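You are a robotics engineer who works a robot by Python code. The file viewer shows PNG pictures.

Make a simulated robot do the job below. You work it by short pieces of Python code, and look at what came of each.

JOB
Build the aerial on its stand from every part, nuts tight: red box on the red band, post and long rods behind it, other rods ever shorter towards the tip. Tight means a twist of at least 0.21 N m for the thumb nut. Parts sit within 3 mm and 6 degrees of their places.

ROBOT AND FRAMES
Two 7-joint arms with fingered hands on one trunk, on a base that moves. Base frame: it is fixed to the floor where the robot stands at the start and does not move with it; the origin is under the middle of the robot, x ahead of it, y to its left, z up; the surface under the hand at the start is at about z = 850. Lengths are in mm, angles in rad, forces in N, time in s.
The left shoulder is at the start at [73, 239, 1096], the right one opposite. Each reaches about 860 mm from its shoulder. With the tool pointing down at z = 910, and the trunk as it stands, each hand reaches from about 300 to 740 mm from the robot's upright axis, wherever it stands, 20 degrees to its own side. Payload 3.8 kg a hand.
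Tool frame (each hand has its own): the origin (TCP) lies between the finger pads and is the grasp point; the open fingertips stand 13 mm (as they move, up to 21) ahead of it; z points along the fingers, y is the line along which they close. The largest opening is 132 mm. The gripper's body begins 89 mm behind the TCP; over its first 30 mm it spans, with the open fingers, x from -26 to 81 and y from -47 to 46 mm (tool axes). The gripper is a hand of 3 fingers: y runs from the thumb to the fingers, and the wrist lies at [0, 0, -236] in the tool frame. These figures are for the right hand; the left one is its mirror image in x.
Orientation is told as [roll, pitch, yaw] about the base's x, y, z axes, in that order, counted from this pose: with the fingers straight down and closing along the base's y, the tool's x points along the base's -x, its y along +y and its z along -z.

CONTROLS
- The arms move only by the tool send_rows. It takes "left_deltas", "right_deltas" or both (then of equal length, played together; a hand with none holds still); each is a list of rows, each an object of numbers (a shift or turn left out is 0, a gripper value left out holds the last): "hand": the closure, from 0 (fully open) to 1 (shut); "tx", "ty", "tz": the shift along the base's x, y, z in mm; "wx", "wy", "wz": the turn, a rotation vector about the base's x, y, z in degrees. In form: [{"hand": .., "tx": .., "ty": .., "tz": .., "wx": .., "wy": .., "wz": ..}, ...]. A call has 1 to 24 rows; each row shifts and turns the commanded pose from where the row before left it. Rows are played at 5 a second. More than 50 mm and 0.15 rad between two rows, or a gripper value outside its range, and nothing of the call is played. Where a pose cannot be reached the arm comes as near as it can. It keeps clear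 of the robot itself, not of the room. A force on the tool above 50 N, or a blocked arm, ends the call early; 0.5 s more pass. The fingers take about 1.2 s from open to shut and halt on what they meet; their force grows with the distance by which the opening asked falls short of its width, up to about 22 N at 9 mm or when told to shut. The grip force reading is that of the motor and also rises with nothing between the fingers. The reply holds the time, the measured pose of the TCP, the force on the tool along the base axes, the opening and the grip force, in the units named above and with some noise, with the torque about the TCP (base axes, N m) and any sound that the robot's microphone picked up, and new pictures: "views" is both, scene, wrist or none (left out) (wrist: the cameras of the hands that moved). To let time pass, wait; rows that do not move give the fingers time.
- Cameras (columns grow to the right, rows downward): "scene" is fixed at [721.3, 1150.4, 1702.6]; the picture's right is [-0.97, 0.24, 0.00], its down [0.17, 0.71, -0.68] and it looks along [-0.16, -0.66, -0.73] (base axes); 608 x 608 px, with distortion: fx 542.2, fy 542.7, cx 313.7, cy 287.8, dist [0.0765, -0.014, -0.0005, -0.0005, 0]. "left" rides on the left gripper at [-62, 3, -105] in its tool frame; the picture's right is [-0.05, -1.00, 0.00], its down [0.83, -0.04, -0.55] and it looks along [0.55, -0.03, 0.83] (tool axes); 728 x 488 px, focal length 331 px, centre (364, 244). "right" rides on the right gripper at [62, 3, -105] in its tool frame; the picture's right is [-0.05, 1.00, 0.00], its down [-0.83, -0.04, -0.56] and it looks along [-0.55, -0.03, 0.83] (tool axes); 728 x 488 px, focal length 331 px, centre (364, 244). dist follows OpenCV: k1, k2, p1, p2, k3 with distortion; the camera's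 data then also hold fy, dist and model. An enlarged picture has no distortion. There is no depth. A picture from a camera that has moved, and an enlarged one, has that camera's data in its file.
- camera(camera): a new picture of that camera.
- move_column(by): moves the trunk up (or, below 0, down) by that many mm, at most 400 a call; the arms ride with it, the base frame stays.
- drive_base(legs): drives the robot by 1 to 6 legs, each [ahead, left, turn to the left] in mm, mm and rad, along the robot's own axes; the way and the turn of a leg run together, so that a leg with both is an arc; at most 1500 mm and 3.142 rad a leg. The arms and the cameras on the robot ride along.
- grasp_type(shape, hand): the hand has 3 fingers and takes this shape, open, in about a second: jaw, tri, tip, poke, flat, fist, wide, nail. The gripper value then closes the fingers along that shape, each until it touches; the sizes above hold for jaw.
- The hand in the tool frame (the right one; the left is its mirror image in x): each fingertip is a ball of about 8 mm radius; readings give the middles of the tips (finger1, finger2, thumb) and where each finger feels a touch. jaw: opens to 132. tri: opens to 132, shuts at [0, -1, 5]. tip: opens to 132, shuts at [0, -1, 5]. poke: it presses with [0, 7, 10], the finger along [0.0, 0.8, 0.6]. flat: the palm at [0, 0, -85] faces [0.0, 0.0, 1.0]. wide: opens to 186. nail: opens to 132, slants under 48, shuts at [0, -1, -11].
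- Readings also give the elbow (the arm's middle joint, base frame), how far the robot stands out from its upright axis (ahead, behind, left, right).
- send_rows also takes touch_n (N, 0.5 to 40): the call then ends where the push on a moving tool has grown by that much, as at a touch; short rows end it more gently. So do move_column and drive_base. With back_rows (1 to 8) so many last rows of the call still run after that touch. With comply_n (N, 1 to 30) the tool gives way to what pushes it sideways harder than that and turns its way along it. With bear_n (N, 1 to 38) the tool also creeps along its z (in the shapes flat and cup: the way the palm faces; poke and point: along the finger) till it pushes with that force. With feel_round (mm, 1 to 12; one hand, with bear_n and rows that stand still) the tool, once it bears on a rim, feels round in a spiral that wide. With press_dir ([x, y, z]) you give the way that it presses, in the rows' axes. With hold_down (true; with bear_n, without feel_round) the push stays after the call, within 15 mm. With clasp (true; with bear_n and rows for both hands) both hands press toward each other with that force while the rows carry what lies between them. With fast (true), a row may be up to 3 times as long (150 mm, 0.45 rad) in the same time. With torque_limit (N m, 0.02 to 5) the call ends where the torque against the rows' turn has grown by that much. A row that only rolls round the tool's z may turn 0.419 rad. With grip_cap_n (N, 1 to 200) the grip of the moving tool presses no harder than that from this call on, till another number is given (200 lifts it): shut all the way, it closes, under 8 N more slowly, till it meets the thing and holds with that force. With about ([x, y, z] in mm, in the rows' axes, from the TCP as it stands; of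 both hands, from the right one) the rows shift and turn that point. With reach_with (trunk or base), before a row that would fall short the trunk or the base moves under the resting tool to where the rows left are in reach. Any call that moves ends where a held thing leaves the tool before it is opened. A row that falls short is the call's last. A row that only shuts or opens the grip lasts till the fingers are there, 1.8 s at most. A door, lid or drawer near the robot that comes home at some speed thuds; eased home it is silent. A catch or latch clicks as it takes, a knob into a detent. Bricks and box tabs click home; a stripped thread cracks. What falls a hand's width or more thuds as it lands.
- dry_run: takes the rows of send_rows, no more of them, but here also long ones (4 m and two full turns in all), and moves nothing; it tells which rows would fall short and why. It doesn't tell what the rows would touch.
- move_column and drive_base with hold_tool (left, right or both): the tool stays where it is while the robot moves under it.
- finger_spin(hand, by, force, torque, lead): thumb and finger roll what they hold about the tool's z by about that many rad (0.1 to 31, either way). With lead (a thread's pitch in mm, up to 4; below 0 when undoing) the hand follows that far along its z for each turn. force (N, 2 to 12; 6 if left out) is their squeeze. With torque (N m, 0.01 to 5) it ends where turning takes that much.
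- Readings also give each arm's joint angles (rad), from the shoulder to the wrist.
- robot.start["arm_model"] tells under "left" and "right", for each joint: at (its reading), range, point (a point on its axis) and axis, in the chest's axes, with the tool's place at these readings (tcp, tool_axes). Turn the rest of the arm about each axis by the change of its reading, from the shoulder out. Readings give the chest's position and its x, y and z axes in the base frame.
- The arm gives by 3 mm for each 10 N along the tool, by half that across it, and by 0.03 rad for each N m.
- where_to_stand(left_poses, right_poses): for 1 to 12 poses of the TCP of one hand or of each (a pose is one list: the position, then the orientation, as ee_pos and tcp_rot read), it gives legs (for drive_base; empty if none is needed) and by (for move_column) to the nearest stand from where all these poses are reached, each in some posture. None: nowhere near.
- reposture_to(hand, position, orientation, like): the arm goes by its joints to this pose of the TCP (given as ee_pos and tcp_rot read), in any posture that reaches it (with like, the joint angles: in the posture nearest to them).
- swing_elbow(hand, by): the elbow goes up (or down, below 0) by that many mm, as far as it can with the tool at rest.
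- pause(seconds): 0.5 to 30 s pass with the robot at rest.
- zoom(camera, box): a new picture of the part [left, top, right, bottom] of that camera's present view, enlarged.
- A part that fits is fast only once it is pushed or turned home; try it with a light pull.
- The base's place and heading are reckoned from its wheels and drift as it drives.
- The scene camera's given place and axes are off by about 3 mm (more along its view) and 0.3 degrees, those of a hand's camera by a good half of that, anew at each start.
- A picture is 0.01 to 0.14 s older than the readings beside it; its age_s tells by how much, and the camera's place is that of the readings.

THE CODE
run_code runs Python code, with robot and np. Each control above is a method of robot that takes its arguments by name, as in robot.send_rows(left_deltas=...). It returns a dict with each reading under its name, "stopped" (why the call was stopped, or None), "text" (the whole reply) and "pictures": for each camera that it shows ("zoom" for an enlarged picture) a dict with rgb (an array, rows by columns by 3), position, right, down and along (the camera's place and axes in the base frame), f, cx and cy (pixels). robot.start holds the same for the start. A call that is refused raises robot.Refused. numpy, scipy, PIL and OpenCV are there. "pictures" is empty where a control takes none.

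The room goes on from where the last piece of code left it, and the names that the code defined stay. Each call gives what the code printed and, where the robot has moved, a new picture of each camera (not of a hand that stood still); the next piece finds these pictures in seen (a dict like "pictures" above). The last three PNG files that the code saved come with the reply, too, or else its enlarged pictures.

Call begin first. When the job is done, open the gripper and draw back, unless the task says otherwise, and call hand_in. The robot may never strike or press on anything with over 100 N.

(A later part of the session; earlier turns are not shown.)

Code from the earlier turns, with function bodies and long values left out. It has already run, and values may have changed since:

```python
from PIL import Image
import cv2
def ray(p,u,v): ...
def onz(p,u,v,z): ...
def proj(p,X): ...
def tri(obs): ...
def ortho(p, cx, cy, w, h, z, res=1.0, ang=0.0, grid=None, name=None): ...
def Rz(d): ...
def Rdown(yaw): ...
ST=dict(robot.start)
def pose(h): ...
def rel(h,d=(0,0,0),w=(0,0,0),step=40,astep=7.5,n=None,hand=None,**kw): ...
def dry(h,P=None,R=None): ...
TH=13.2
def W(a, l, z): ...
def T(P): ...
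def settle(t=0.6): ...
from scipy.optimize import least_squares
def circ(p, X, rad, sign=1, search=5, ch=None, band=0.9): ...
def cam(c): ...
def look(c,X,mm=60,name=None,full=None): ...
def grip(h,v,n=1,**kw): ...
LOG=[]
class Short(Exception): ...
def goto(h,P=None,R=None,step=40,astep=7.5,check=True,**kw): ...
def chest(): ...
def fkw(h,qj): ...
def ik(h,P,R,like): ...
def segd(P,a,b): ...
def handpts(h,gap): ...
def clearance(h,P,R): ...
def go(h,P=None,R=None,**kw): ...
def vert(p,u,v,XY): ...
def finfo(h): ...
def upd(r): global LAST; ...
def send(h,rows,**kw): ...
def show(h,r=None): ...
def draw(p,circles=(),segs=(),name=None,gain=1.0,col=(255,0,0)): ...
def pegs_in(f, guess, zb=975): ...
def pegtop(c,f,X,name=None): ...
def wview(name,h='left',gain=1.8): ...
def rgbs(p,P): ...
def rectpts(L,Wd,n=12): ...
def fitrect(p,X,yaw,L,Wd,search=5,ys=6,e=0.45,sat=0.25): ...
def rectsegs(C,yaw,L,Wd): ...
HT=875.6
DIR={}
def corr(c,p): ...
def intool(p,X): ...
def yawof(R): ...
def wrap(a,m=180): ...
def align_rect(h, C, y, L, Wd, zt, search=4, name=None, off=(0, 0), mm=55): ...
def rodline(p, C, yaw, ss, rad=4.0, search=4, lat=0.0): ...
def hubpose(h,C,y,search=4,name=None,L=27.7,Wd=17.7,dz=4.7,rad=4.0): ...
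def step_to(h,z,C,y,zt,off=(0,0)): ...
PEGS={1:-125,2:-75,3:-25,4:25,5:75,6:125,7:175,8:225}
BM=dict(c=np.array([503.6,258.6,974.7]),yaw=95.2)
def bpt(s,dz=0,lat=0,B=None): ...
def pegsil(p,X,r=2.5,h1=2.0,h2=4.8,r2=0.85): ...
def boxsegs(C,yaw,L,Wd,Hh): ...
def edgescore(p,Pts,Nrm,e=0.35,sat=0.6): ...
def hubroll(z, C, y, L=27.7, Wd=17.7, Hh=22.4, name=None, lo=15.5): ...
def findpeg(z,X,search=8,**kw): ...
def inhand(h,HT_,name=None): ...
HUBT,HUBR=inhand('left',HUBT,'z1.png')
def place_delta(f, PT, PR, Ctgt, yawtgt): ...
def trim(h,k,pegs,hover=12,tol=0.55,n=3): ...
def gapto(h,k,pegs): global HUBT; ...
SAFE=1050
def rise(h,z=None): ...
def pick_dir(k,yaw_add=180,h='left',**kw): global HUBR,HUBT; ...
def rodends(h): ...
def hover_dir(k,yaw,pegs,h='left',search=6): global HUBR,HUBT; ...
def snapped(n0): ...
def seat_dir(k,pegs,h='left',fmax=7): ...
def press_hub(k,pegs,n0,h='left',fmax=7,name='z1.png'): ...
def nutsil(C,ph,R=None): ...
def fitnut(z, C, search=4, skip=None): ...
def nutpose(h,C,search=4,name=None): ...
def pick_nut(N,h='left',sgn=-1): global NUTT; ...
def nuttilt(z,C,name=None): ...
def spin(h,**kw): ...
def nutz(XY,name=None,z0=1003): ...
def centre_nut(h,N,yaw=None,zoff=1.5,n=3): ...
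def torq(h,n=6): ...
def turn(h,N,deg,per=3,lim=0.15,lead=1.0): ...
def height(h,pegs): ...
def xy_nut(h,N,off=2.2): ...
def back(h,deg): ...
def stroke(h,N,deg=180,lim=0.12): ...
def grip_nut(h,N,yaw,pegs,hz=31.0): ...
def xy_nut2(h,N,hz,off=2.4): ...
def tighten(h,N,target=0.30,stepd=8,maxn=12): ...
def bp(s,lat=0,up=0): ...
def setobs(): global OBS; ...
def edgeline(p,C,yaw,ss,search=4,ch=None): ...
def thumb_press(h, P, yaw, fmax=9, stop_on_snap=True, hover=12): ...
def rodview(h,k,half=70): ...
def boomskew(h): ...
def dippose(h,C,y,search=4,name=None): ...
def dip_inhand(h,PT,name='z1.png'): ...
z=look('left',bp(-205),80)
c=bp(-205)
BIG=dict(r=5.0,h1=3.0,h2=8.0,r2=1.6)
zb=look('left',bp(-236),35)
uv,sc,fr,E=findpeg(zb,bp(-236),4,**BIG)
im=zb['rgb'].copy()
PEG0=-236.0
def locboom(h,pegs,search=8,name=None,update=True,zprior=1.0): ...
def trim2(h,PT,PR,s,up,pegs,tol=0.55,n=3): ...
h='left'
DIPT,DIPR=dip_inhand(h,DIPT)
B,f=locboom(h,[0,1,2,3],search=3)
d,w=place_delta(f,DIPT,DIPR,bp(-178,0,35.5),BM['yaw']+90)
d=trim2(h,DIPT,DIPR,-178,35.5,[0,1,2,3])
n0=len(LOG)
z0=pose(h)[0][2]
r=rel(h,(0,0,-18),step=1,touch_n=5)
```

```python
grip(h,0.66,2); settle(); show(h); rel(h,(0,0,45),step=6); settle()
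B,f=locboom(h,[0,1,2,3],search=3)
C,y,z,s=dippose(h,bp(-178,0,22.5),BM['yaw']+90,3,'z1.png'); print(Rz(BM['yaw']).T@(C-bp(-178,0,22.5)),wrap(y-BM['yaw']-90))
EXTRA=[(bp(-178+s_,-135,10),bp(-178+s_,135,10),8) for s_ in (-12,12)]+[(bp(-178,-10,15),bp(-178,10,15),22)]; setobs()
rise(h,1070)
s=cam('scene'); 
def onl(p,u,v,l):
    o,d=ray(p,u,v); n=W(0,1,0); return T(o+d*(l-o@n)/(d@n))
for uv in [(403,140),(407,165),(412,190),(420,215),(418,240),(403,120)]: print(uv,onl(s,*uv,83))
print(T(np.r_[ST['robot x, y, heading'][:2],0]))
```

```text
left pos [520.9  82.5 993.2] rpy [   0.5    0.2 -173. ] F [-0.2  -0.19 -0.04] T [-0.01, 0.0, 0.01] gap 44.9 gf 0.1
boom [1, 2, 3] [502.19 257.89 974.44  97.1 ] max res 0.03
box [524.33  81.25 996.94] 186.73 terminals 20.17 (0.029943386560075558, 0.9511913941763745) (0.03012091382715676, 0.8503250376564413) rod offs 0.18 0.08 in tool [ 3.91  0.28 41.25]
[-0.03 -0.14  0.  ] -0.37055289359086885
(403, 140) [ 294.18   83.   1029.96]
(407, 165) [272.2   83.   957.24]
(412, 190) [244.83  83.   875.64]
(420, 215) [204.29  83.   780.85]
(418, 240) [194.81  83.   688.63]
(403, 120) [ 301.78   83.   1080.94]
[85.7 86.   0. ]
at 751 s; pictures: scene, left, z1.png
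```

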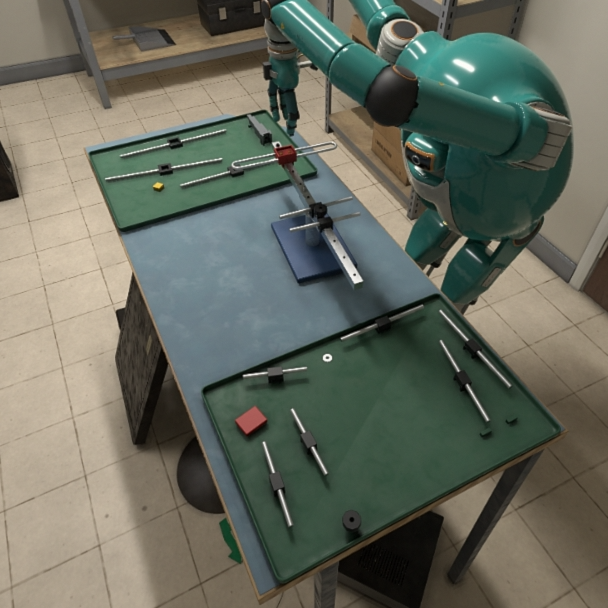

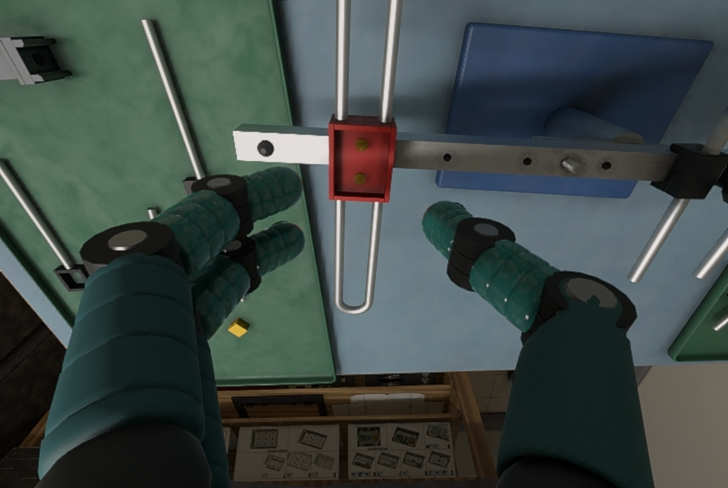

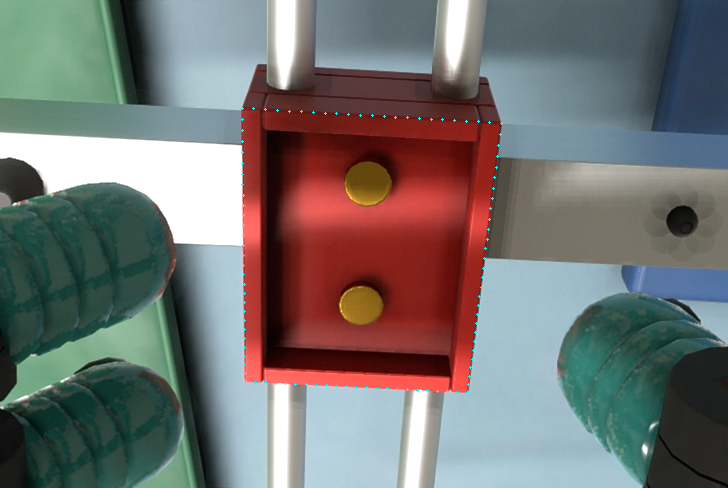

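```python
go('left',W(540,300,1070),Rdown(TH+200),step=30)
r=upd(robot.drive_base(legs=[[0,250,0],[80,0,0]])); print(r['stopped'],T(np.r_[r['robot x, y, heading'][:2],0]),r['robot x, y, heading']); settle()
for k in (6,7,8): print(k,dry('left',np.r_[DIR[k][0][:2],877],Rdown(DIR[k][1]+(180 if k<8 else 0)))[:200])
print(dry('left',[712.8,666.7,870],Rdown(220))[:200]); print(dry('left',[593.8,869.8,880],Rdown(270))[:200])
```

```text
None [161.92 336.52   0.  ] [80.8, 364.6, 0.231]
6 every row is in reach
left fingertips at the last pose, as now bent (base frame): [[721.0, 777.0, 871.0], [718.0, 800.0, 871.0], [658.0, 783.0, 872.0]]
7 every row is in reach
left fingertips at the last pose, as now bent (base frame): [[657.0, 724.0, 871.0], [653.0, 748.0, 871.0], [594.0, 723.0, 872.0]]
8 every row is in reach
left fingertips at the last pose, as now bent (base frame): [[638.0, 556.0, 871.0], [662.0, 554.0, 871.0], [656.0, 617.0, 872.0]]
every row is in reach
left fingertips at the last pose, as now bent (base frame): [[722.0, 637.0, 865.0], [741.0, 652.0, 865.0], [691.0, 692.0, 866.0]]
every row is in reach
left fingertips at the last pose, as now bent (base frame): [[623.0, 859.0, 874.0], [623.0, 883.0, 874.0], [561.0, 871.0, 875.0]]
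at 759 s; pictures: scene, right, left
```

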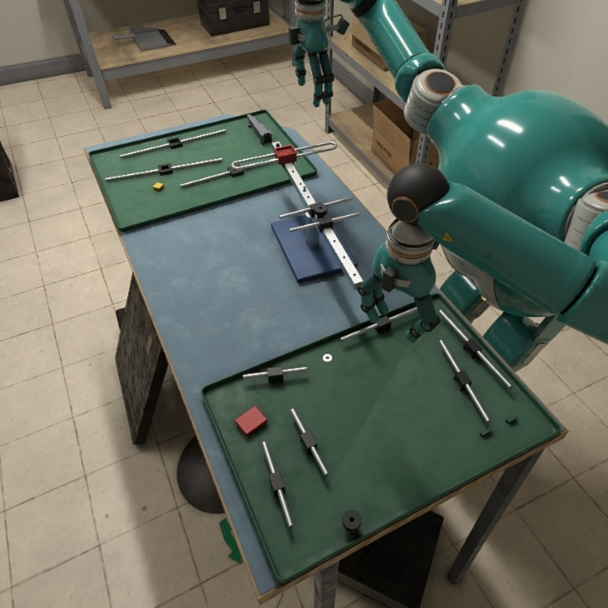

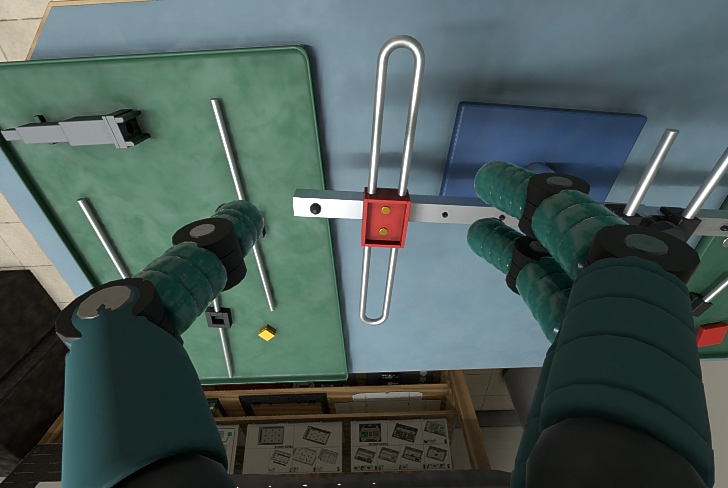

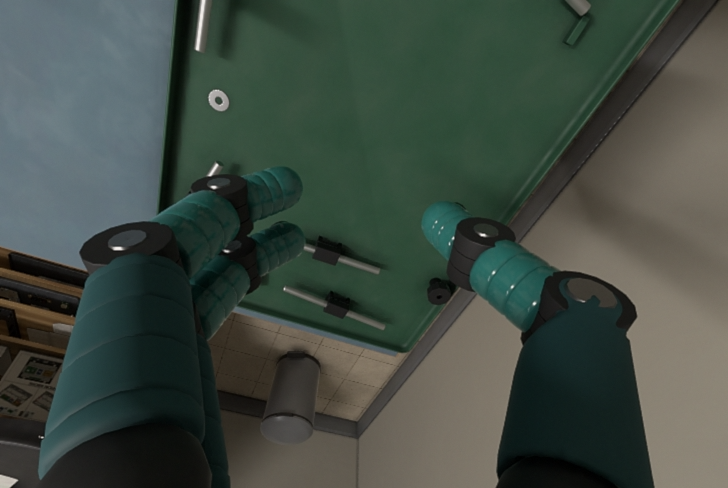

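```python
PLACED={4:2.0,5:-0.5}
def locboom(h,pegs,search=8,name=None,update=True,zprior=0.5,yprior=0.15):
    f=cam(h); obs=[]; tiles=[]; PS=dict(PEGS); PS[0]=PEG0
    for k in pegs:
        X=bpt(PS[k],14.4 if k in PLACED else 0); uv=proj(f,X)
        if not(8<uv[0]<720 and 8<uv[1]<480): continue
        if k in PLACED:
            z=look(h,X,50,full=f); C,y,sc=fitrect(z,X,BM['yaw']+90+PLACED[k],27.7,17.7,search=min(search,4),ys=0,sat=0.6,e=0.35); ok=sc>0.72; uvm=proj(z,C)
            im=draw(z,segs=rectsegs(C,y,27.7,17.7),gain=1.5,col=(255,0,0) if ok else (255,255,0)); tiles.append(cv2.resize(im[44:444,164:564],(180,180),interpolation=cv2.INTER_AREA))
            if ok: obs.append((k,z,uvm,14.4,0.35))
            continue
        z=look(h,X,35,full=f); uvm,sc,fr,E=findpeg(z,X,search,**(BIG if k==0 else dict(h2=4.8)))
        ok=fr>0.85 and sc>0.3
        im=np.clip(z['rgb']*1.3,0,255).astype(np.uint8).copy()
        for u,v in E: cv2.circle(im,(int(round(u)),int(round(v))),1,(255,0,0) if ok else (255,255,0),-1)
        u0=int(np.clip(uvm[0]-90,0,728-180));v0=int(np.clip(uvm[1]-90,0,488-180)); tiles.append(im[v0:v0+180,u0:u0+180])
        if ok: obs.append((k,z,uvm,0,0.1))
    if name and tiles: Image.fromarray(np.hstack(tiles)).save(name)
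    if len(obs)<1: raise Short('no features')
    def res(q):
        B=dict(c=q[:3],yaw=q[3]); o=[]
        for k,z,uv,up,sg in obs:
            X=bpt(PS[k],up,B=B); o+=list((proj(z,X)-uv)*((X-z['position'])@z['along'])/z['f']/sg)
        return np.r_[o,(q[2]-BZ)/zprior,(q[3]-BM['yaw'])/yprior]
    s=least_squares(res,np.r_[BM['c'],BM['yaw']],loss='soft_l1',f_scale=2)
    print('boom',[o[0] for o in obs],s.x,'max res/sigma',np.abs(s.fun[:-2]).max().round(1))
    if np.abs(s.fun[:-2]).max()>7: raise Short('features do not fit')
    B=dict(c=s.x[:3],yaw=s.x[3])
    if update: BM.update(B)
    return B,f
BZ=973.7
def hover_dir(k,yaw,pegs,h='left',search=6,yprior=0.15):
    global HUBT,HUBR
    rise(h,1055); go(h,np.r_[bpt(PEGS[k])[:2],1055],Rdown(yaw),step=30); settle(); print(ST[h+'_joint angles'])
    HUBT,HUBR=inhand(h,HUBT,'z1.png'); B,f=locboom(h,pegs,search=search,name='z2.png',yprior=yprior); setobs()
    d,w=place_delta(f,HUBT,HUBR,bpt(PEGS[k],14.5+12),BM['yaw']+90); print(d,w)
    rel(h,d*[1,1,0]+[0,0,-10],w,step=10); r=rel(h,[0,0,d[2]+10],step=5,touch_n=4); settle(); show(h)
    if r['stopped']: raise Short('touch at hover')
def seat_dir(k,pegs,h='left'):
    n0=len(LOG)
    d=trim(h,k,pegs); z0=pose(h)[0][2]
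    r=rel(h,(0,0,-18),step=1,touch_n=4.5); show(h); finfo(h); went=pose(h)[0][2]-z0; print('went',round(went,1),'expected',round(d[2]-12,1),'snap',snapped(n0))
    if not snapped(n0) and went-(d[2]-12)>2.2: raise Short('not seated')
    grip(h,0.82,2); settle(); show(h)
    rel(h,(0,0,25),step=5); settle()
    return n0
pick_dir(6)
hover_dir(6,BM['yaw']+90,[2,3,4,5,7,8],search=8,yprior=1.0)
n0=seat_dir(6,[3,7,8]); ok=press_hub(6,[3,7,8],n0); PLACED[6]=0; look('scene',bpt(110,10),100,'z3.png');
```

```text
Traceback (most recent call last):
  File "code97", line 47, in <module>
    pick_dir(6)
    ~~~~~~~~^^^
  File "code62", line 8, in pick_dir
    go(h,np.r_[C[:2],SAFE],Rdown(y+yaw_add),**kw); go(h,np.r_[C[:2],930],**kw); settle()
    ~~^^^^^^^^^^^^^^^^^^^^^^^^^^^^^^^^^^^^^^^^^^^
  File "code35", line 22, in go
    return goto(h,P,R,**kw)
  File "code32", line 30, in goto
    if not t.startswith('every row'): raise Short(t)
                                      ^^^^^^^^^^^^^^
Short: left hand would fall short: row 9 (row 9: the arm is stretched; short by 12.0 mm and 0.052 rad; no clear posture reaches the last pose from here; it does with the base 100.0 mm ahead and 0.0 to the left; it does with the tool turned by [0.017, -0.262, 0.0] rad about the base axes; with reach_with the robot looks for a place from which the rows are in reach)
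left fingertips at the last pose, as now bent (base frame): [[712.0, 776.0, 1044.0], [710.0, 800.0, 1044.0], [670.0, 784.0, 1045.0]]
at 760 s; pictures: scene, left
```

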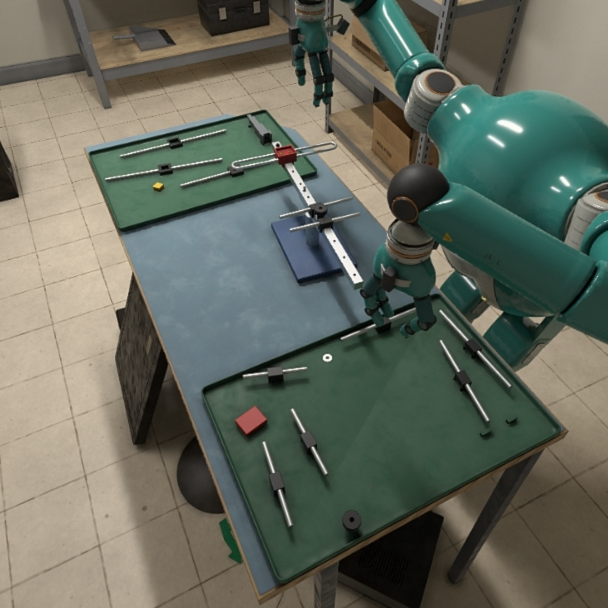

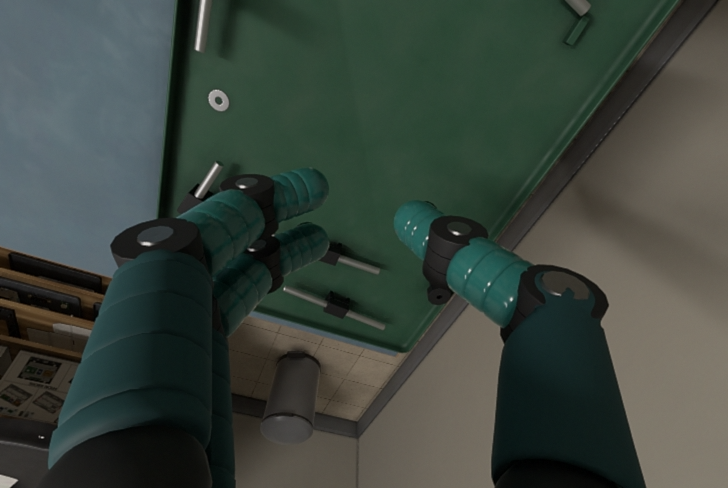

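```python
VIA=W(700,560,1050)
def pick_dir(k,yaw_add=180,h='left',via=None):
    global HUBT,HUBR
    C,y=DIR[k]; rise(h); send(h,[dict(hand=0.79)],grip_cap_n=200)
    go(h,np.r_[C[:2],SAFE] if via is None else via,Rdown(y+yaw_add),step=30); go(h,np.r_[C[:2],930],step=30); settle()
    C,y,z,s=hubpose(h,C,y,8)
    if s<0.6: raise Short('poor fit')
    d,w=step_to(h,z,C,y,897); rel(h,d,w,step=10); settle()
    C,y,z,s=hubpose(h,C,y,2); d,w=step_to(h,z,C,y,HT+1.4); rel(h,d*[1,1,0],w); r=rel(h,d*[0,0,1],step=3,touch_n=4); settle()
    if r['stopped']: raise Short('touch on the way down')
    for i in range(3):
        C,y,z,s=hubpose(h,C,y,2); d,w=step_to(h,z,C,y,HT+1.4)
        if np.abs(d).max()<0.95 and not w.any(): break
        rel(h,d*0.7,w,n=2); settle()
    grip(h,1.0); settle(); show(h); finfo(h)
    C,y,z,s=hubpose(h,C,y,2); HUBT=intool(z,C)
    rel(h,(0,0,40),step=8); settle()
    HUBT,HUBR=inhand(h,HUBT,'z1.png')
    if via is not None: go(h,via,step=25)
pick_dir(6,via=VIA)
hover_dir(6,BM['yaw']+90,[2,3,4,5,7,8],search=8,yprior=1.0)
n0=seat_dir(6,[3,7,8]); ok=press_hub(6,[3,7,8],n0); PLACED[6]=0; look('scene',bpt(110,10),100,'z3.png');
```

```text
hub [687.45 788.12 875.6 ] 97.5 96.9 score 0.75 rod off -0.12 0.03 15 in tool [ 4.09 -3.2  54.22] dyaw 1.95
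hub [687.15 788.52 875.6 ] 96.9 96.9 score 0.73 rod off -0.0 0.0 15 in tool [ 0.14  0.65 21.5 ] dyaw -0.12
hub [686.65 788.02 875.6 ] 96.6 96.97 score 0.72 rod off -0.08 0.03 15 in tool [-0.16 -0.31  1.16] dyaw -0.14
left pos [686.9 788.1 875.8] rpy [  0.   -0.1 -82.9] F [ 0.11  0.17 -0.22] T [0.0, 0.03, -0.02] gap 14.1 gf 22.2
  tips [[-11.8, 13.7, 5.0], [11.2, 13.8, 4.8], [0.0, -14.4, 2.2]] touch [[-12.4, 8.8, 4.8], [10.8, 8.1, 4.6], [0.5, -9.0, 3.8]]
hub [686.75 788.82 875.6 ] 98.5 98.02 score 0.78 rod off 0.34 0.03 15 in tool [ 0.52 -0.11  1.11] dyaw 0.91
hub [687.4  787.58 915.33] -82.0 -82.03 score 0.77 rod off -0.4 0.0 15 in tool [ 0.42 -0.13  1.11] dyaw 0.9
roll -3.0 0.6
[2.313, 0.546, -1.206, 1.585, 1.937, -1.707, -0.084]
hub [ 489.35  381.61 1054.4 ] -171.1 -172.23 score 0.74 rod off -0.3 0.0 15 in tool [ 0.93 -0.16  1.11] dyaw 0.66
roll -1.8 0.82
boom [3, 7, 8] [502.9  257.13 973.54  97.25] max res/sigma 0.5
[ -2.24  -0.44 -54.35] [-1.78 -0.24 -0.52]
left pos [ 484.8  382.6 1000.2] rpy [   1.8    0.1 -173.4] F [-0.06  0.28 -0.39] T [0.0, 0.01, -0.01] gap 14.4 gf 21.7
boom [3, 7, 8] [501.32 258.1  973.43  97.25] max res/sigma 0.7
trim [-0.17  0.69  0.3 ] [-0.47  0.11  0.06]
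boom [3, 7, 8] [501.65 257.5  973.8   97.25] max res/sigma 0.9
trim [-0.46 -0.34  0.36] [-0.45  0.03  0.04]
boom [3, 7, 8] [502.68 257.48 973.42  97.29] max res/sigma 1.0
trim [0.82 0.27 0.28] [-0.4   0.04  0.09]
STOPPED: stopped in row 16 (left hand): the force on the tool changed by as much as was asked; the commanded pose now l
left pos [484.9 382.3 987.9] rpy [   1.7    0.3 -173.4] F [1.5 0.7 1. ] T [0.03, -0.01, 0.02] gap 14.5 gf 22.0
  tips [[-11.8, 13.7, 5.0], [11.2, 13.8, 4.8], [0.0, -14.4, 2.2]] touch [[-11.5, 8.8, 5.7], [11.0, 9.2, 4.9], [0.1, -9.0, 4.3]]
went -12.5 expected -11.7 snap False
left pos [483.9 382.3 988. ] rpy [   1.7    0.2 -173.4] F [-0.12 -0.27  0.42] T [0.03, 0.0, -0.01] gap 22.6 gf 0.0
boom [3, 7, 8] [501.58 257.26 973.62  97.18] max res/sigma 0.3
hub [485.36 381.68 988.12] 188.1 187.15 score 0.92 rod off 0.16 0.05 15 in tool [ 0.4  -0.89 24.75] dyaw 0.7
on boom [0.47 0.55 0.  ] -0.029224517790339632
  > heard : snap
STOPPED: stopped in row 7 (left hand): the force on the tool changed by as much as was asked; the commanded pose now li
left pos [ 484.5  381.3 1002.3] rpy [   1.8    0.2 -173.4] F [ 0.2 -0.5 -0.1] T [-0.01, -0.01, -0.01] gap 0.0 gf 22.1
snapped True
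at 802 s; pictures: scene, left, z2.png, z1.png, z3.png
```

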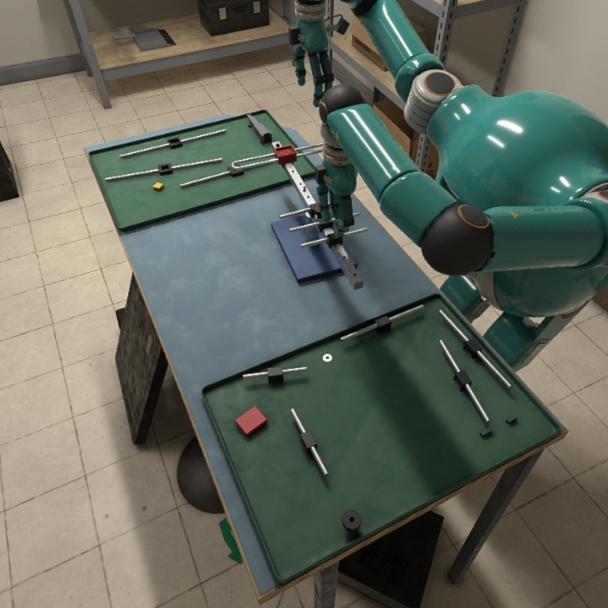

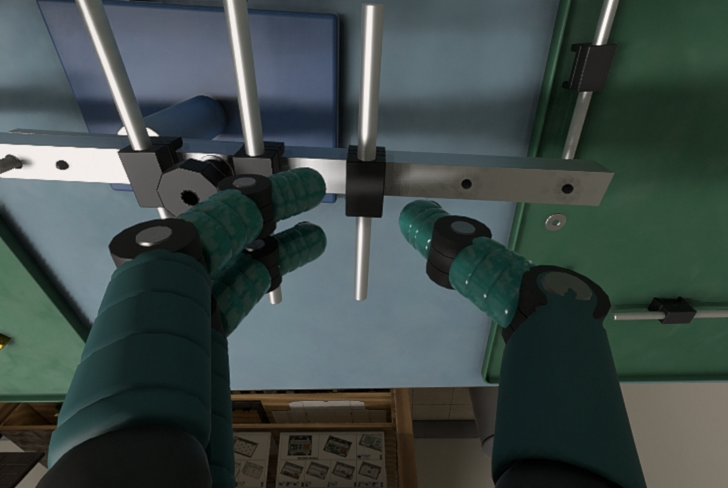

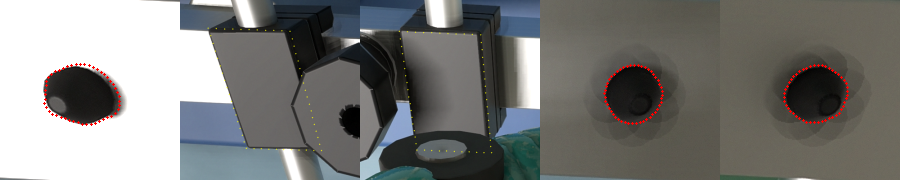

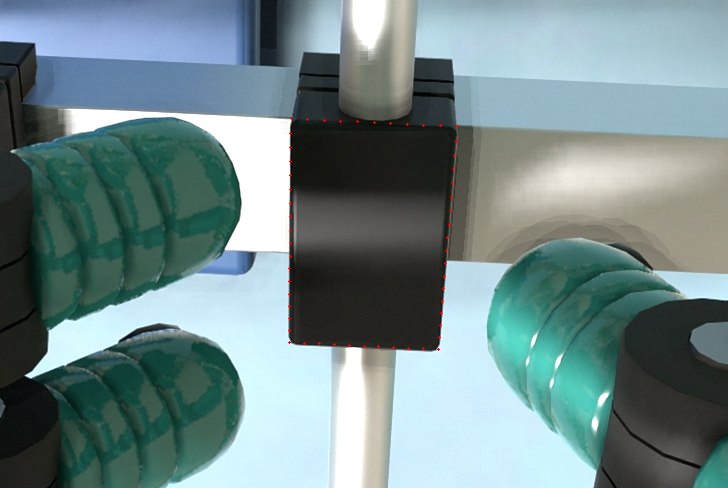

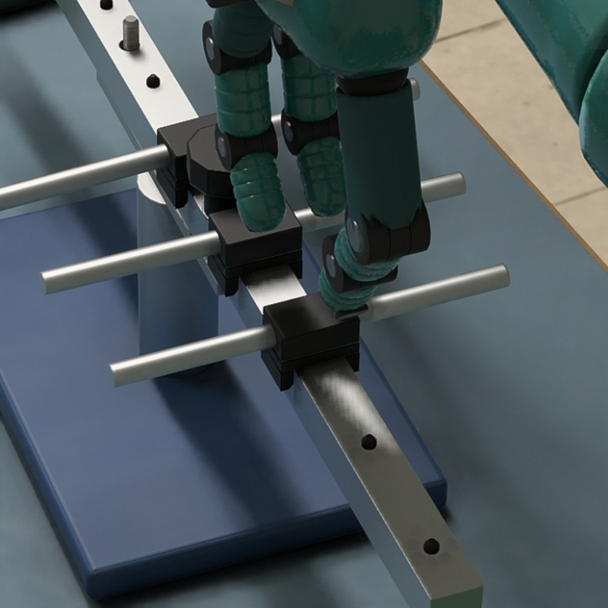

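```python
pick_dir(7,via=VIA)
hover_dir(7,BM['yaw']+90,[3,5,6,8],search=5)
n0=seat_dir(7,[4,5,8]); ok=press_hub(7,[5,6,8],n0); PLACED[7]=0; look('scene',bpt(150,10),100,'z3.png');
```

```text
hub [622.26 733.34 875.6 ] 103.9 103.3 score 0.76 rod off -0.16 0.03 15 in tool [ 3.75 -3.12 55.76] dyaw 1.6
hub [623.96 733.34 875.6 ] 103.6 103.28 score 0.73 rod off 0.36 0.02 15 in tool [-0.03  0.55 21.54] dyaw -0.04
hub [622.76 732.64 875.6 ] 103.6 103.37 score 0.76 rod off -0.1 0.03 15 in tool [-0.24  0.01 -0.17] dyaw -0.02
hub [622.66 732.34 875.6 ] 103.4 103.25 score 0.75 rod off -0.07 0.02 15 in tool [-0.22  0.03  0.94] dyaw -0.01
left pos [622.3 733.1 875.8] rpy [  0.2   0.1 -76.6] F [-0.1  -0.31 -0.04] T [-0.02, -0.03, 0.01] gap 13.9 gf 22.0
  tips [[-12.5, 14.0, 5.6], [12.4, 13.8, 5.2], [0.2, -15.1, 4.0]] touch [[-11.0, 9.0, 5.1], [12.3, 8.5, 4.2], [-0.8, -8.7, 3.6]]
hub [622.46 732.94 875.6 ] 103.6 103.03 score 0.81 rod off -0.04 0.03 15 in tool [0.39 0.03 0.79] dyaw -0.24
hub [623.21 733.09 916.51] -76.9 -76.82 score 0.78 rod off -0.04 0.01 15 in tool [0.18 0.09 0.79] dyaw -0.22
roll -1.2 0.63
[2.246, 0.67, -1.155, 1.709, 1.932, -1.752, -0.082]
hub [ 479.99  428.96 1055.14] -173.4 -172.98 score 0.74 rod off -0.06 0.04 15 in tool [0.32 0.51 0.79] dyaw -0.22
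roll -2.8 0.99
boom [5, 6, 8] [502.9  256.59 974.23  97.29] max res/sigma 1.1
[  0.68   1.25 -54.44] [-2.78 -0.35  0.27]
left pos [ 479.1  430.7 1001.6] rpy [   2.5    0.3 -172.7] F [ 0.17 -0.06 -0.15] T [-0.01, 0.02, -0.04] gap 13.9 gf 21.8
boom [5, 8] [502.36 256.87 974.23  97.37] max res/sigma 0.7
trim [-0.23  0.83 -0.55] [-0.06  0.15  0.29]
boom [5, 8] [501.71 257.69 974.3   97.25] max res/sigma 0.6
trim [-0.49  0.01 -0.54] [-0.24  0.07  0.24]
STOPPED: stopped in row 16 (left hand): the force on the tool changed by as much as was asked; the commanded pose now l
left pos [479.9 431.8 988.4] rpy [   2.5    0.3 -172.7] F [-0.1  1.1  1.3] T [0.02, -0.02, 0.03] gap 14.5 gf 21.9
  tips [[-12.5, 14.0, 5.6], [12.4, 13.8, 5.2], [-0.1, -15.1, 3.2]] touch [[-10.8, 9.4, 4.9], [12.4, 9.7, 5.3], [-0.4, -8.3, 3.9]]
went -14.0 expected -12.5 snap False
left pos [479.9 431.7 988.5] rpy [   2.5    0.3 -172.7] F [-0.24  0.17  0.59] T [-0.01, 0.0, -0.01] gap 24.8 gf 0.0
boom [5, 8] [501.59 257.58 974.34  97.34] max res/sigma 1.0
hub [478.81 431.34 988.84] 187.9 187.14 score 0.93 rod off 0.16 0.04 15 in tool [-0.4  -0.78 25.41] dyaw -0.21
on boom [0.25 0.37 0.  ] -0.20664920101967255
  > heard : snap
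STOPPED: stopped in row 8 (left hand): the force on the tool changed by as much as was asked; the commanded pose now li
left pos [ 479.7  432.  1001.5] rpy [   2.5    0.3 -172.7] F [0.  0.1 0.5] T [-0.01, 0.0, -0.02] gap 0.1 gf 22.2
snapped True
at 844 s; pictures: scene, left, z2.png, z1.png, z3.png
```

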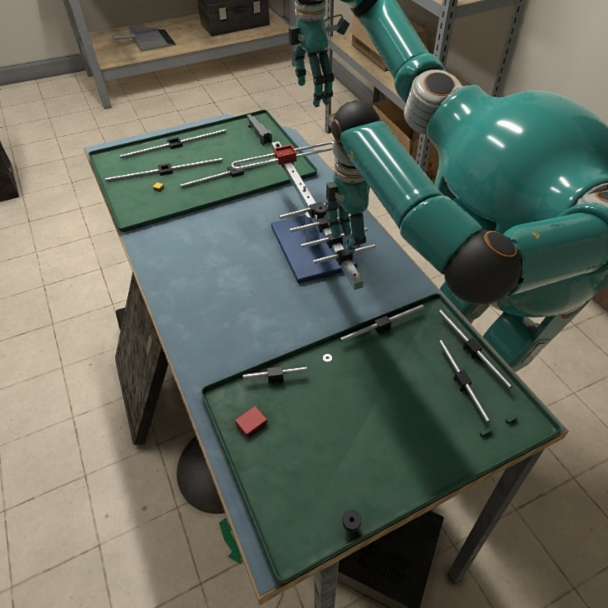

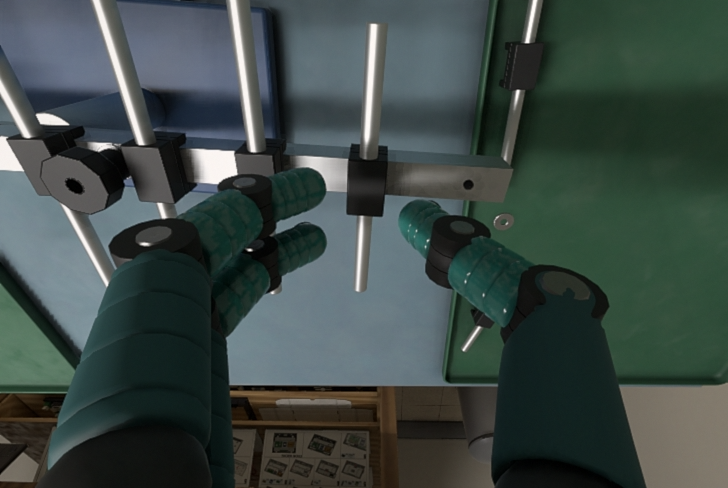

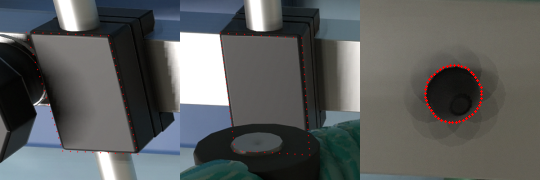

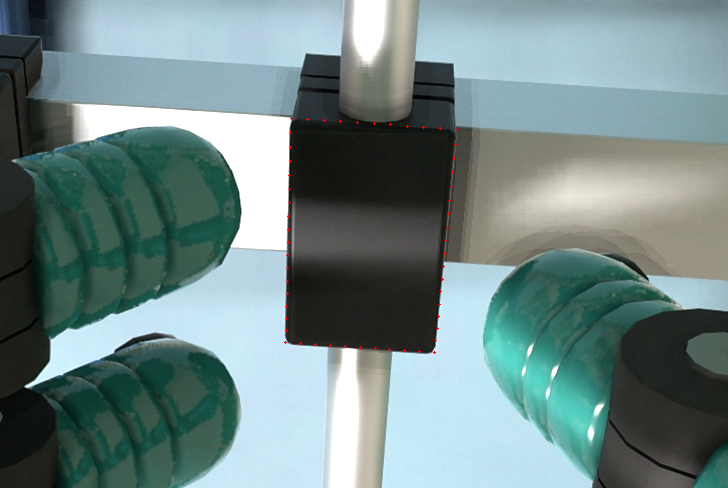

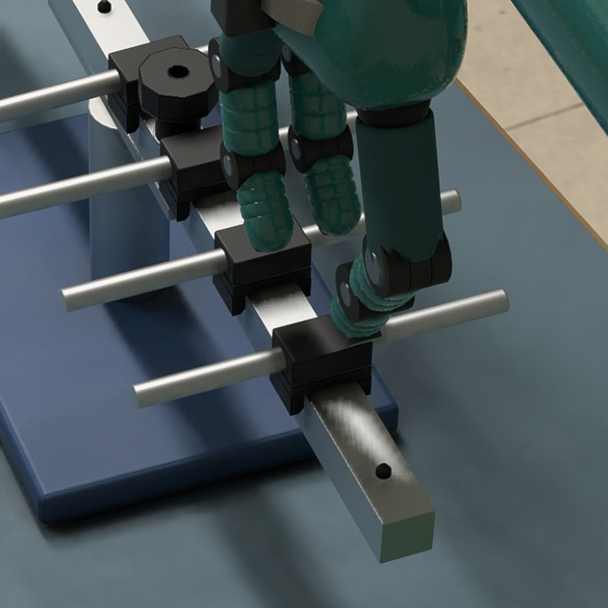

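```python
C,y=DIR[8]; rise('left'); go('left',np.r_[C[:2],SAFE],Rdown(y),step=30); go('left',np.r_[C[:2],930],step=30); settle()
C,y,z,s=hubpose('left',C,y,8); DIR[8]=(C,y)
z=look('left',C,110,'z1.png'); zr1=z
ortho(z,C[0],C[1],120,120,863,0.2,np.radians(TH),10,'z2.png');
look('scene',C,80,'z3.png');
```

```text
hub [651.65 590.24 875.6 ] 175.6 175.1 score 0.72 rod off 0.57 0.04 15 in tool [-1.62 -5.86 54.71] dyaw 0.09
at 849 s; pictures: scene, left, z1.png, z2.png, z3.png
```

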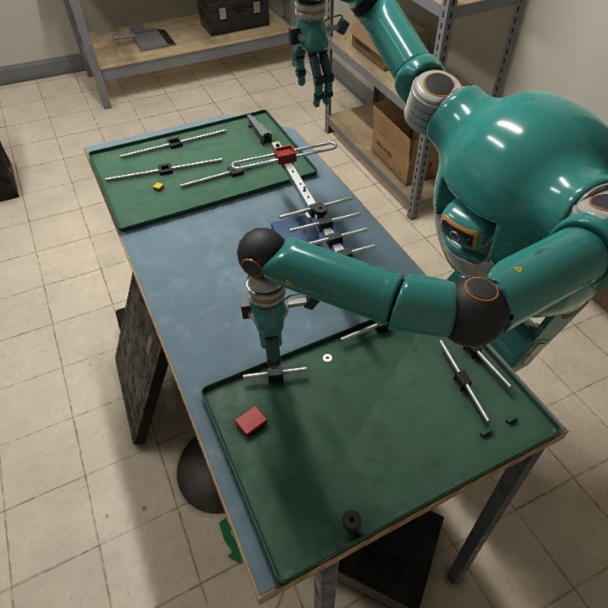

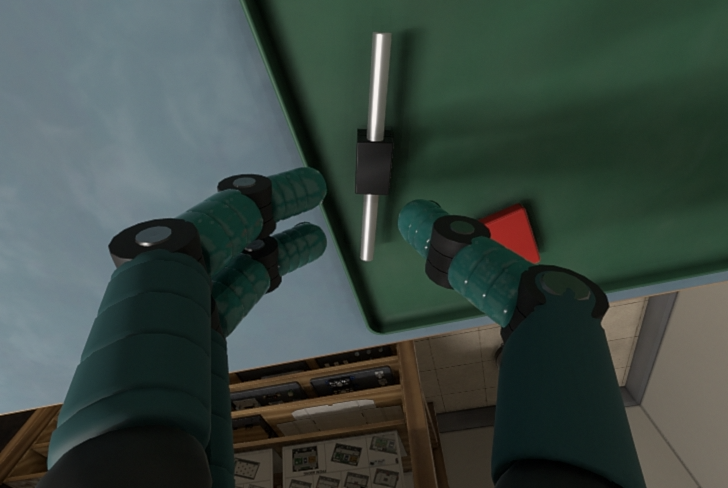

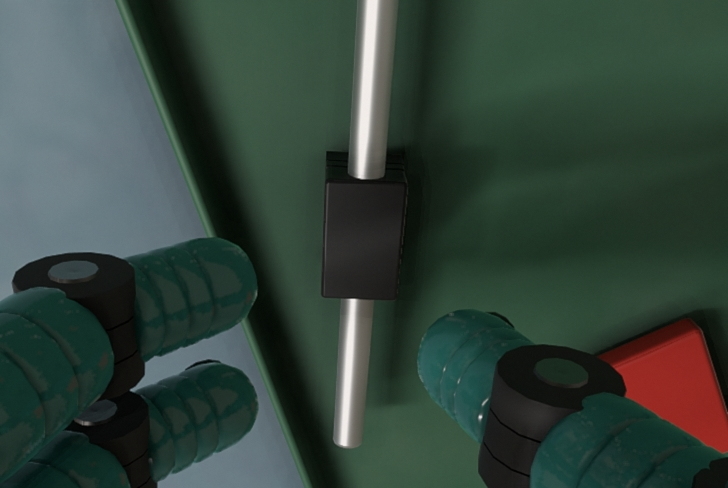

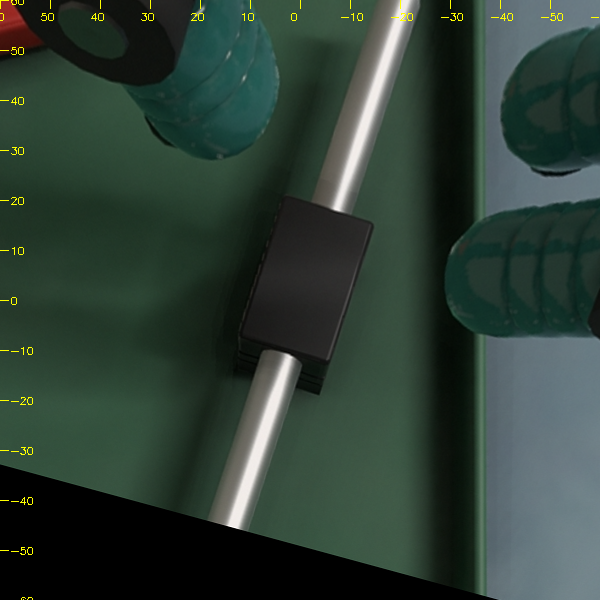

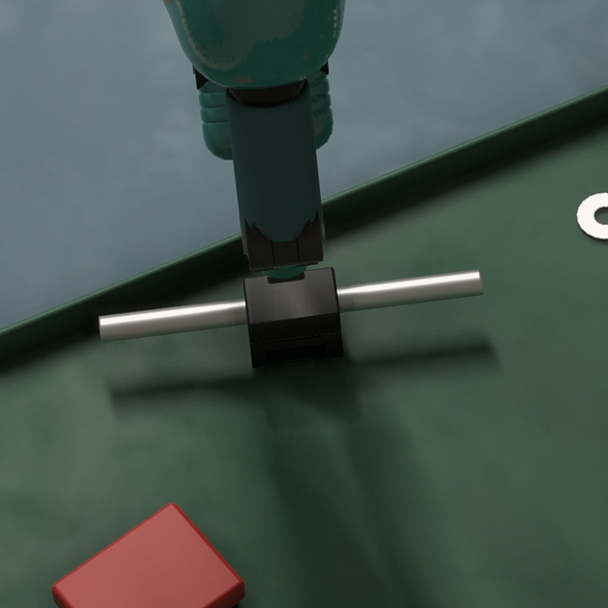

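```python
pick_dir(8,yaw_add=0)
hover_dir(8,BM['yaw']+90,[4,5,6,7],search=4)
n0=seat_dir(8,[5,6]); ok=press_hub(8,[5,6],n0); PLACED[8]=0; look('scene',bpt(190,10),100,'z3.png');
```

```text
hub [652.45 590.14 875.6 ] 175.7 175.02 score 0.75 rod off 0.55 0.02 15 in tool [ 0.74 -0.96 55.41] dyaw 0.18
hub [652.45 590.44 875.6 ] 175.0 175.06 score 0.7 rod off -0.06 0.04 15 in tool [-0.44  1.28 20.2 ] dyaw 0.18
hub [651.85 590.24 875.6 ] 175.1 174.99 score 0.69 rod off 0.7 0.06 15 in tool [-0.92 -0.26  2.27] dyaw 0.12
left pos [652.7 589.8 876.9] rpy [  0.1   0.  174.8] F [ 0.07  0.39 -0.02] T [-0.01, 0.0, 0.0] gap 13.9 gf 22.0
  tips [[-11.4, 14.8, 4.3], [11.6, 15.9, 4.6], [1.0, -14.5, 3.3]] touch [[-11.7, 9.3, 4.3], [10.8, 9.6, 5.2], [0.2, -8.3, 4.1]]
hub [652.45 588.94 875.6 ] 173.8 174.39 score 0.69 rod off 0.21 0.07 15 in tool [-0.25  1.04  2.22] dyaw -0.49
hub [652.05 588.18 914.87] 173.1 174.54 score 0.7 rod off 0.19 0.13 15 in tool [-0.11  1.53  2.22] dyaw -0.36
roll -3.2 0.86
[2.271, 0.845, -1.218, 1.812, 1.993, -1.71, -0.155]
hub [ 472.62  480.91 1053.47] -173.5 -172.5 score 0.72 rod off -0.31 0.09 15 in tool [-0.26  1.11  2.22] dyaw 0.12
roll -2.4 0.98
boom [5, 6, 7] [502.1  257.03 974.22  97.26] max res/sigma 1.4
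[  1.05  -0.6  -52.8 ] [-2.38 -0.31 -0.25]
left pos [ 474.8  480.5 1003.1] rpy [   2.1    0.2 -172.5] F [ 0.16 -0.09 -0.13] T [-0.01, 0.01, 0.03] gap 13.9 gf 21.6
boom [6] [503.43 255.02 973.7   97.26] max res/sigma 0.0
trim [ 0.32 -1.06 -0.44] [-0.16  0.35 -0.24]
boom [6] [502.13 256.62 973.7   97.26] max res/sigma 0.0
trim [-0.09  0.53  0.3 ] [-0.19  0.35 -0.2 ]
STOPPED: stopped in row 16 (left hand): the force on the tool changed by as much as was asked; the commanded pose now l
left pos [474.6 481.5 988.1] rpy [   2.     0.2 -172.6] F [0.1 1.  1.3] T [0.01, 0.0, -0.01] gap 13.6 gf 21.9
  tips [[-11.8, 15.5, 4.5], [12.4, 14.5, 3.7], [1.0, -14.5, 3.3]] touch [[-10.1, 8.9, 4.5], [11.5, 9.7, 3.3], [0.1, -9.3, 5.5]]
went -14.4 expected -11.7 snap False
left pos [475.1 479.6 987.3] rpy [   2.2    0.2 -172.6] F [ 0.11 -0.01 -0.32] T [0.0, 0.02, 0.03] gap 23.7 gf 0.1
boom [5, 6] [502.22 256.58 973.84  97.22] max res/sigma 0.5
hub [473.63 479.39 988.34] 188.1 186.95 score 0.93 rod off 0.08 0.01 15 in tool [-2.04 -1.22 25.09] dyaw -0.5
on boom [-0.36  0.35  0.  ] -0.2752580284434458
  > heard : snap
STOPPED: stopped in row 8 (left hand): the force on the tool changed by as much as was asked; the commanded pose now li
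left pos [ 472.4  480.2 1002.4] rpy [   2.2    0.2 -172.6] F [0.  0.5 0.7] T [0.0, 0.0, 0.01] gap 0.0 gf 21.8
snapped True
at 886 s; pictures: scene, left, z2.png, z1.png, z3.png
```

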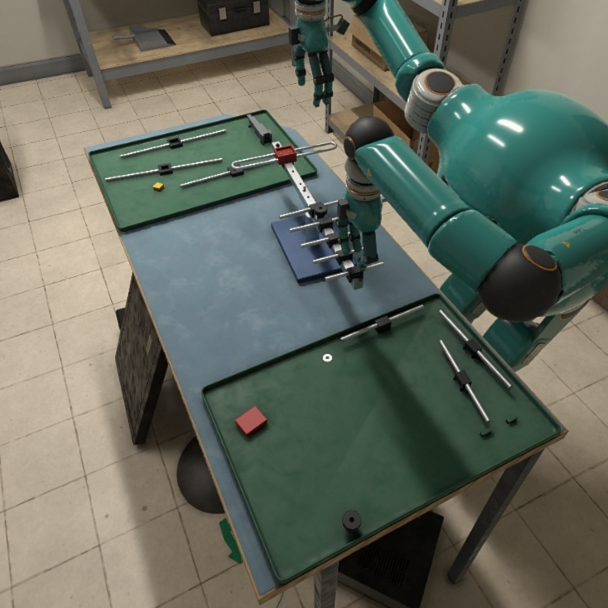

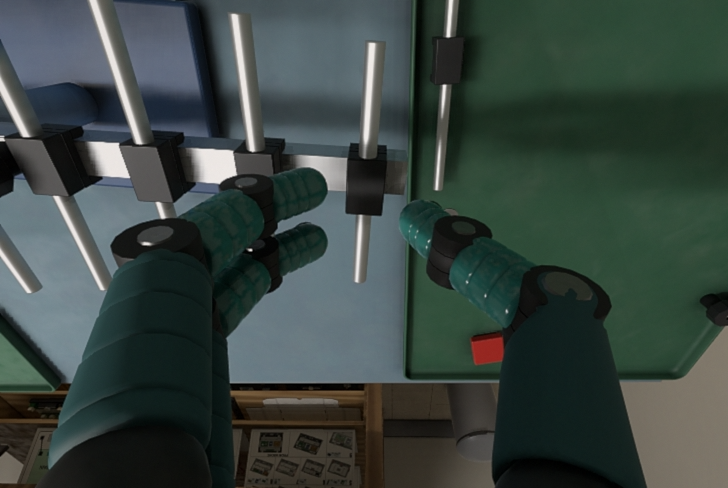

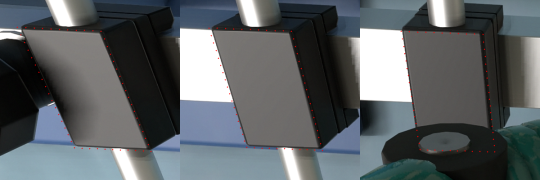

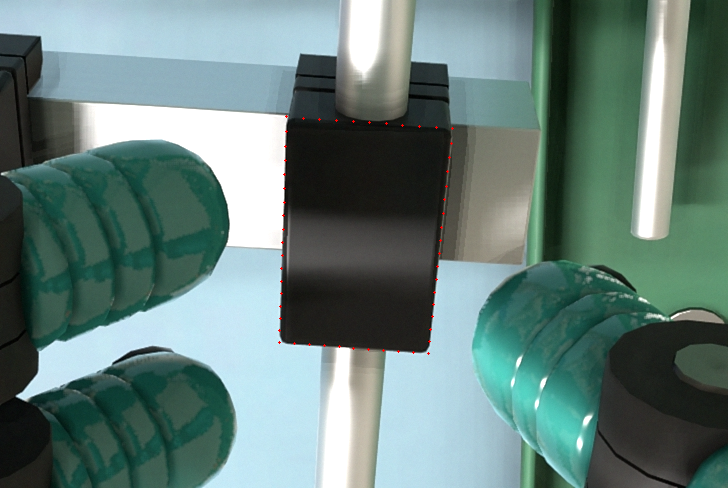

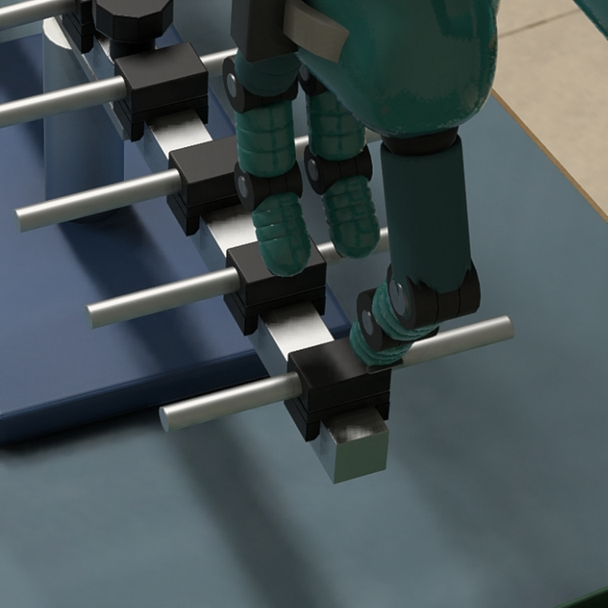

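```python
rise('left'); grip('left',0.3)
LID=np.array([711.,670.,864.])
go('left',W(700,500,1050),Rdown(200),step=30); go('left',np.r_[LID[:2]+Rz(200)[:2,:2]@[90,0],925],step=30); settle()
la=look('left',LID,60,'z1.png')
go('left',np.r_[LID[:2]+Rz(290)[:2,:2]@[50,0],930],Rdown(290),step=30); settle()
lb=look('left',LID,60,'z2.png')
```

```text
> left hand out of reach, approached as far as the arm can : row 13 (row 13: the arm is stretched; short by 3.0 mm and 0.035 rad)
at 895 s; pictures: scene, left, z1.png, z2.png
```

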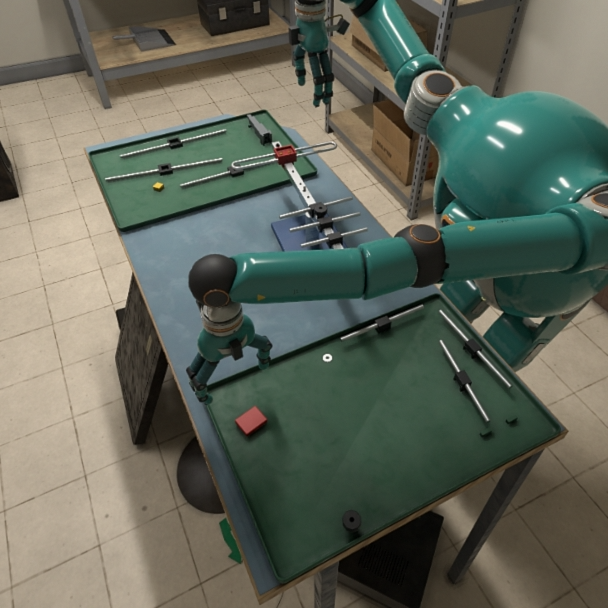

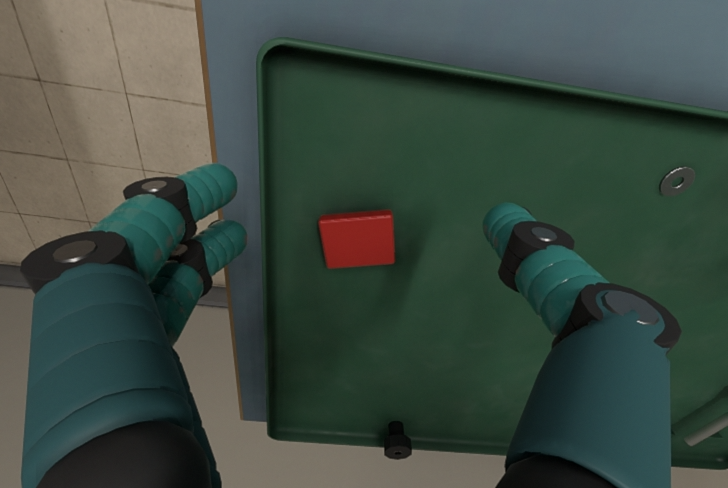

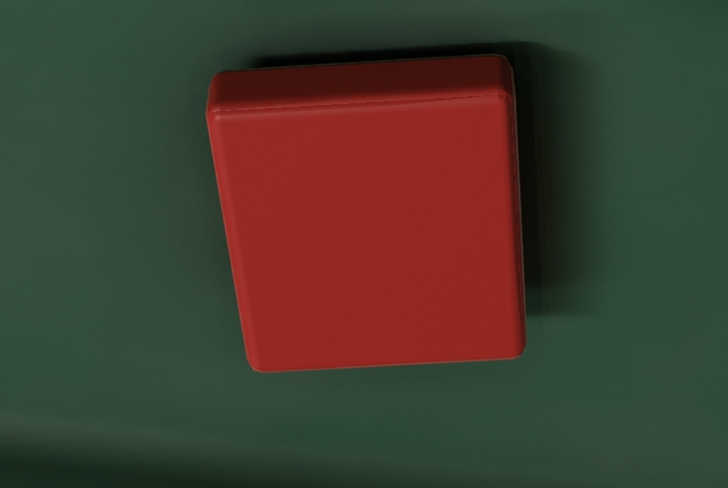

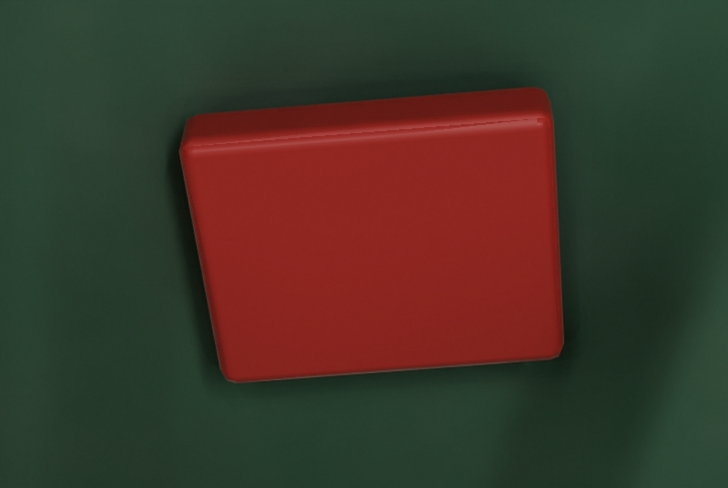

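```python
C=[tri([(la,*a),(lb,*b)]) for a,b in [((213,114),(545,122)),((508,96),(558,354)),((520,355),(227,378)),((255,368),(188,150)),((216,73),(542,90))]]
for c in C: print(c)
print([round(np.linalg.norm(C[i][0]-C[(i+1)%4][0]),2) for i in range(4)])
LID=np.mean([c[0] for c in C[:4]],0); e=(C[2][0]-C[1][0])+(C[3][0]-C[0][0]); ylid=np.degrees(np.arctan2(e[1],e[0])); print(LID,ylid)
for z_ in (la,lb):
    print(fitrect(z_,LID-[0,0,0.3],ylid,43.6,35.6,search=1,ys=1.5,sat=0.6,e=0.35))
draw(lb,segs=boxsegs(LID,ylid,44,36,9),name='z1.png',col=(0,255,255),gain=1.5);
look('scene',LID,40,'z2.png');
```

```text
(array([697.62, 645.79, 865.33]), [0.11, 0.11])
(array([682.3 , 676.24, 865.18]), [0.26, 0.26])
(array([720.42, 695.25, 864.85]), [0.06, 0.06])
(array([735.2 , 664.53, 865.12]), [0.04, 0.04])
(array([697.54, 645.49, 857.79]), [0.09, 0.09])
[np.float64(34.08), np.float64(42.6), np.float64(34.09), np.float64(41.99)]
[708.88 670.45 865.12] 26.50335794314329
(array([708.98, 670.55, 864.82]), np.float64(26.503357943143293), 0.84)
(array([708.88, 670.25, 864.82]), np.float64(26.803357943143293), 0.83)
at 895 s; pictures: z1.png, z2.png
```

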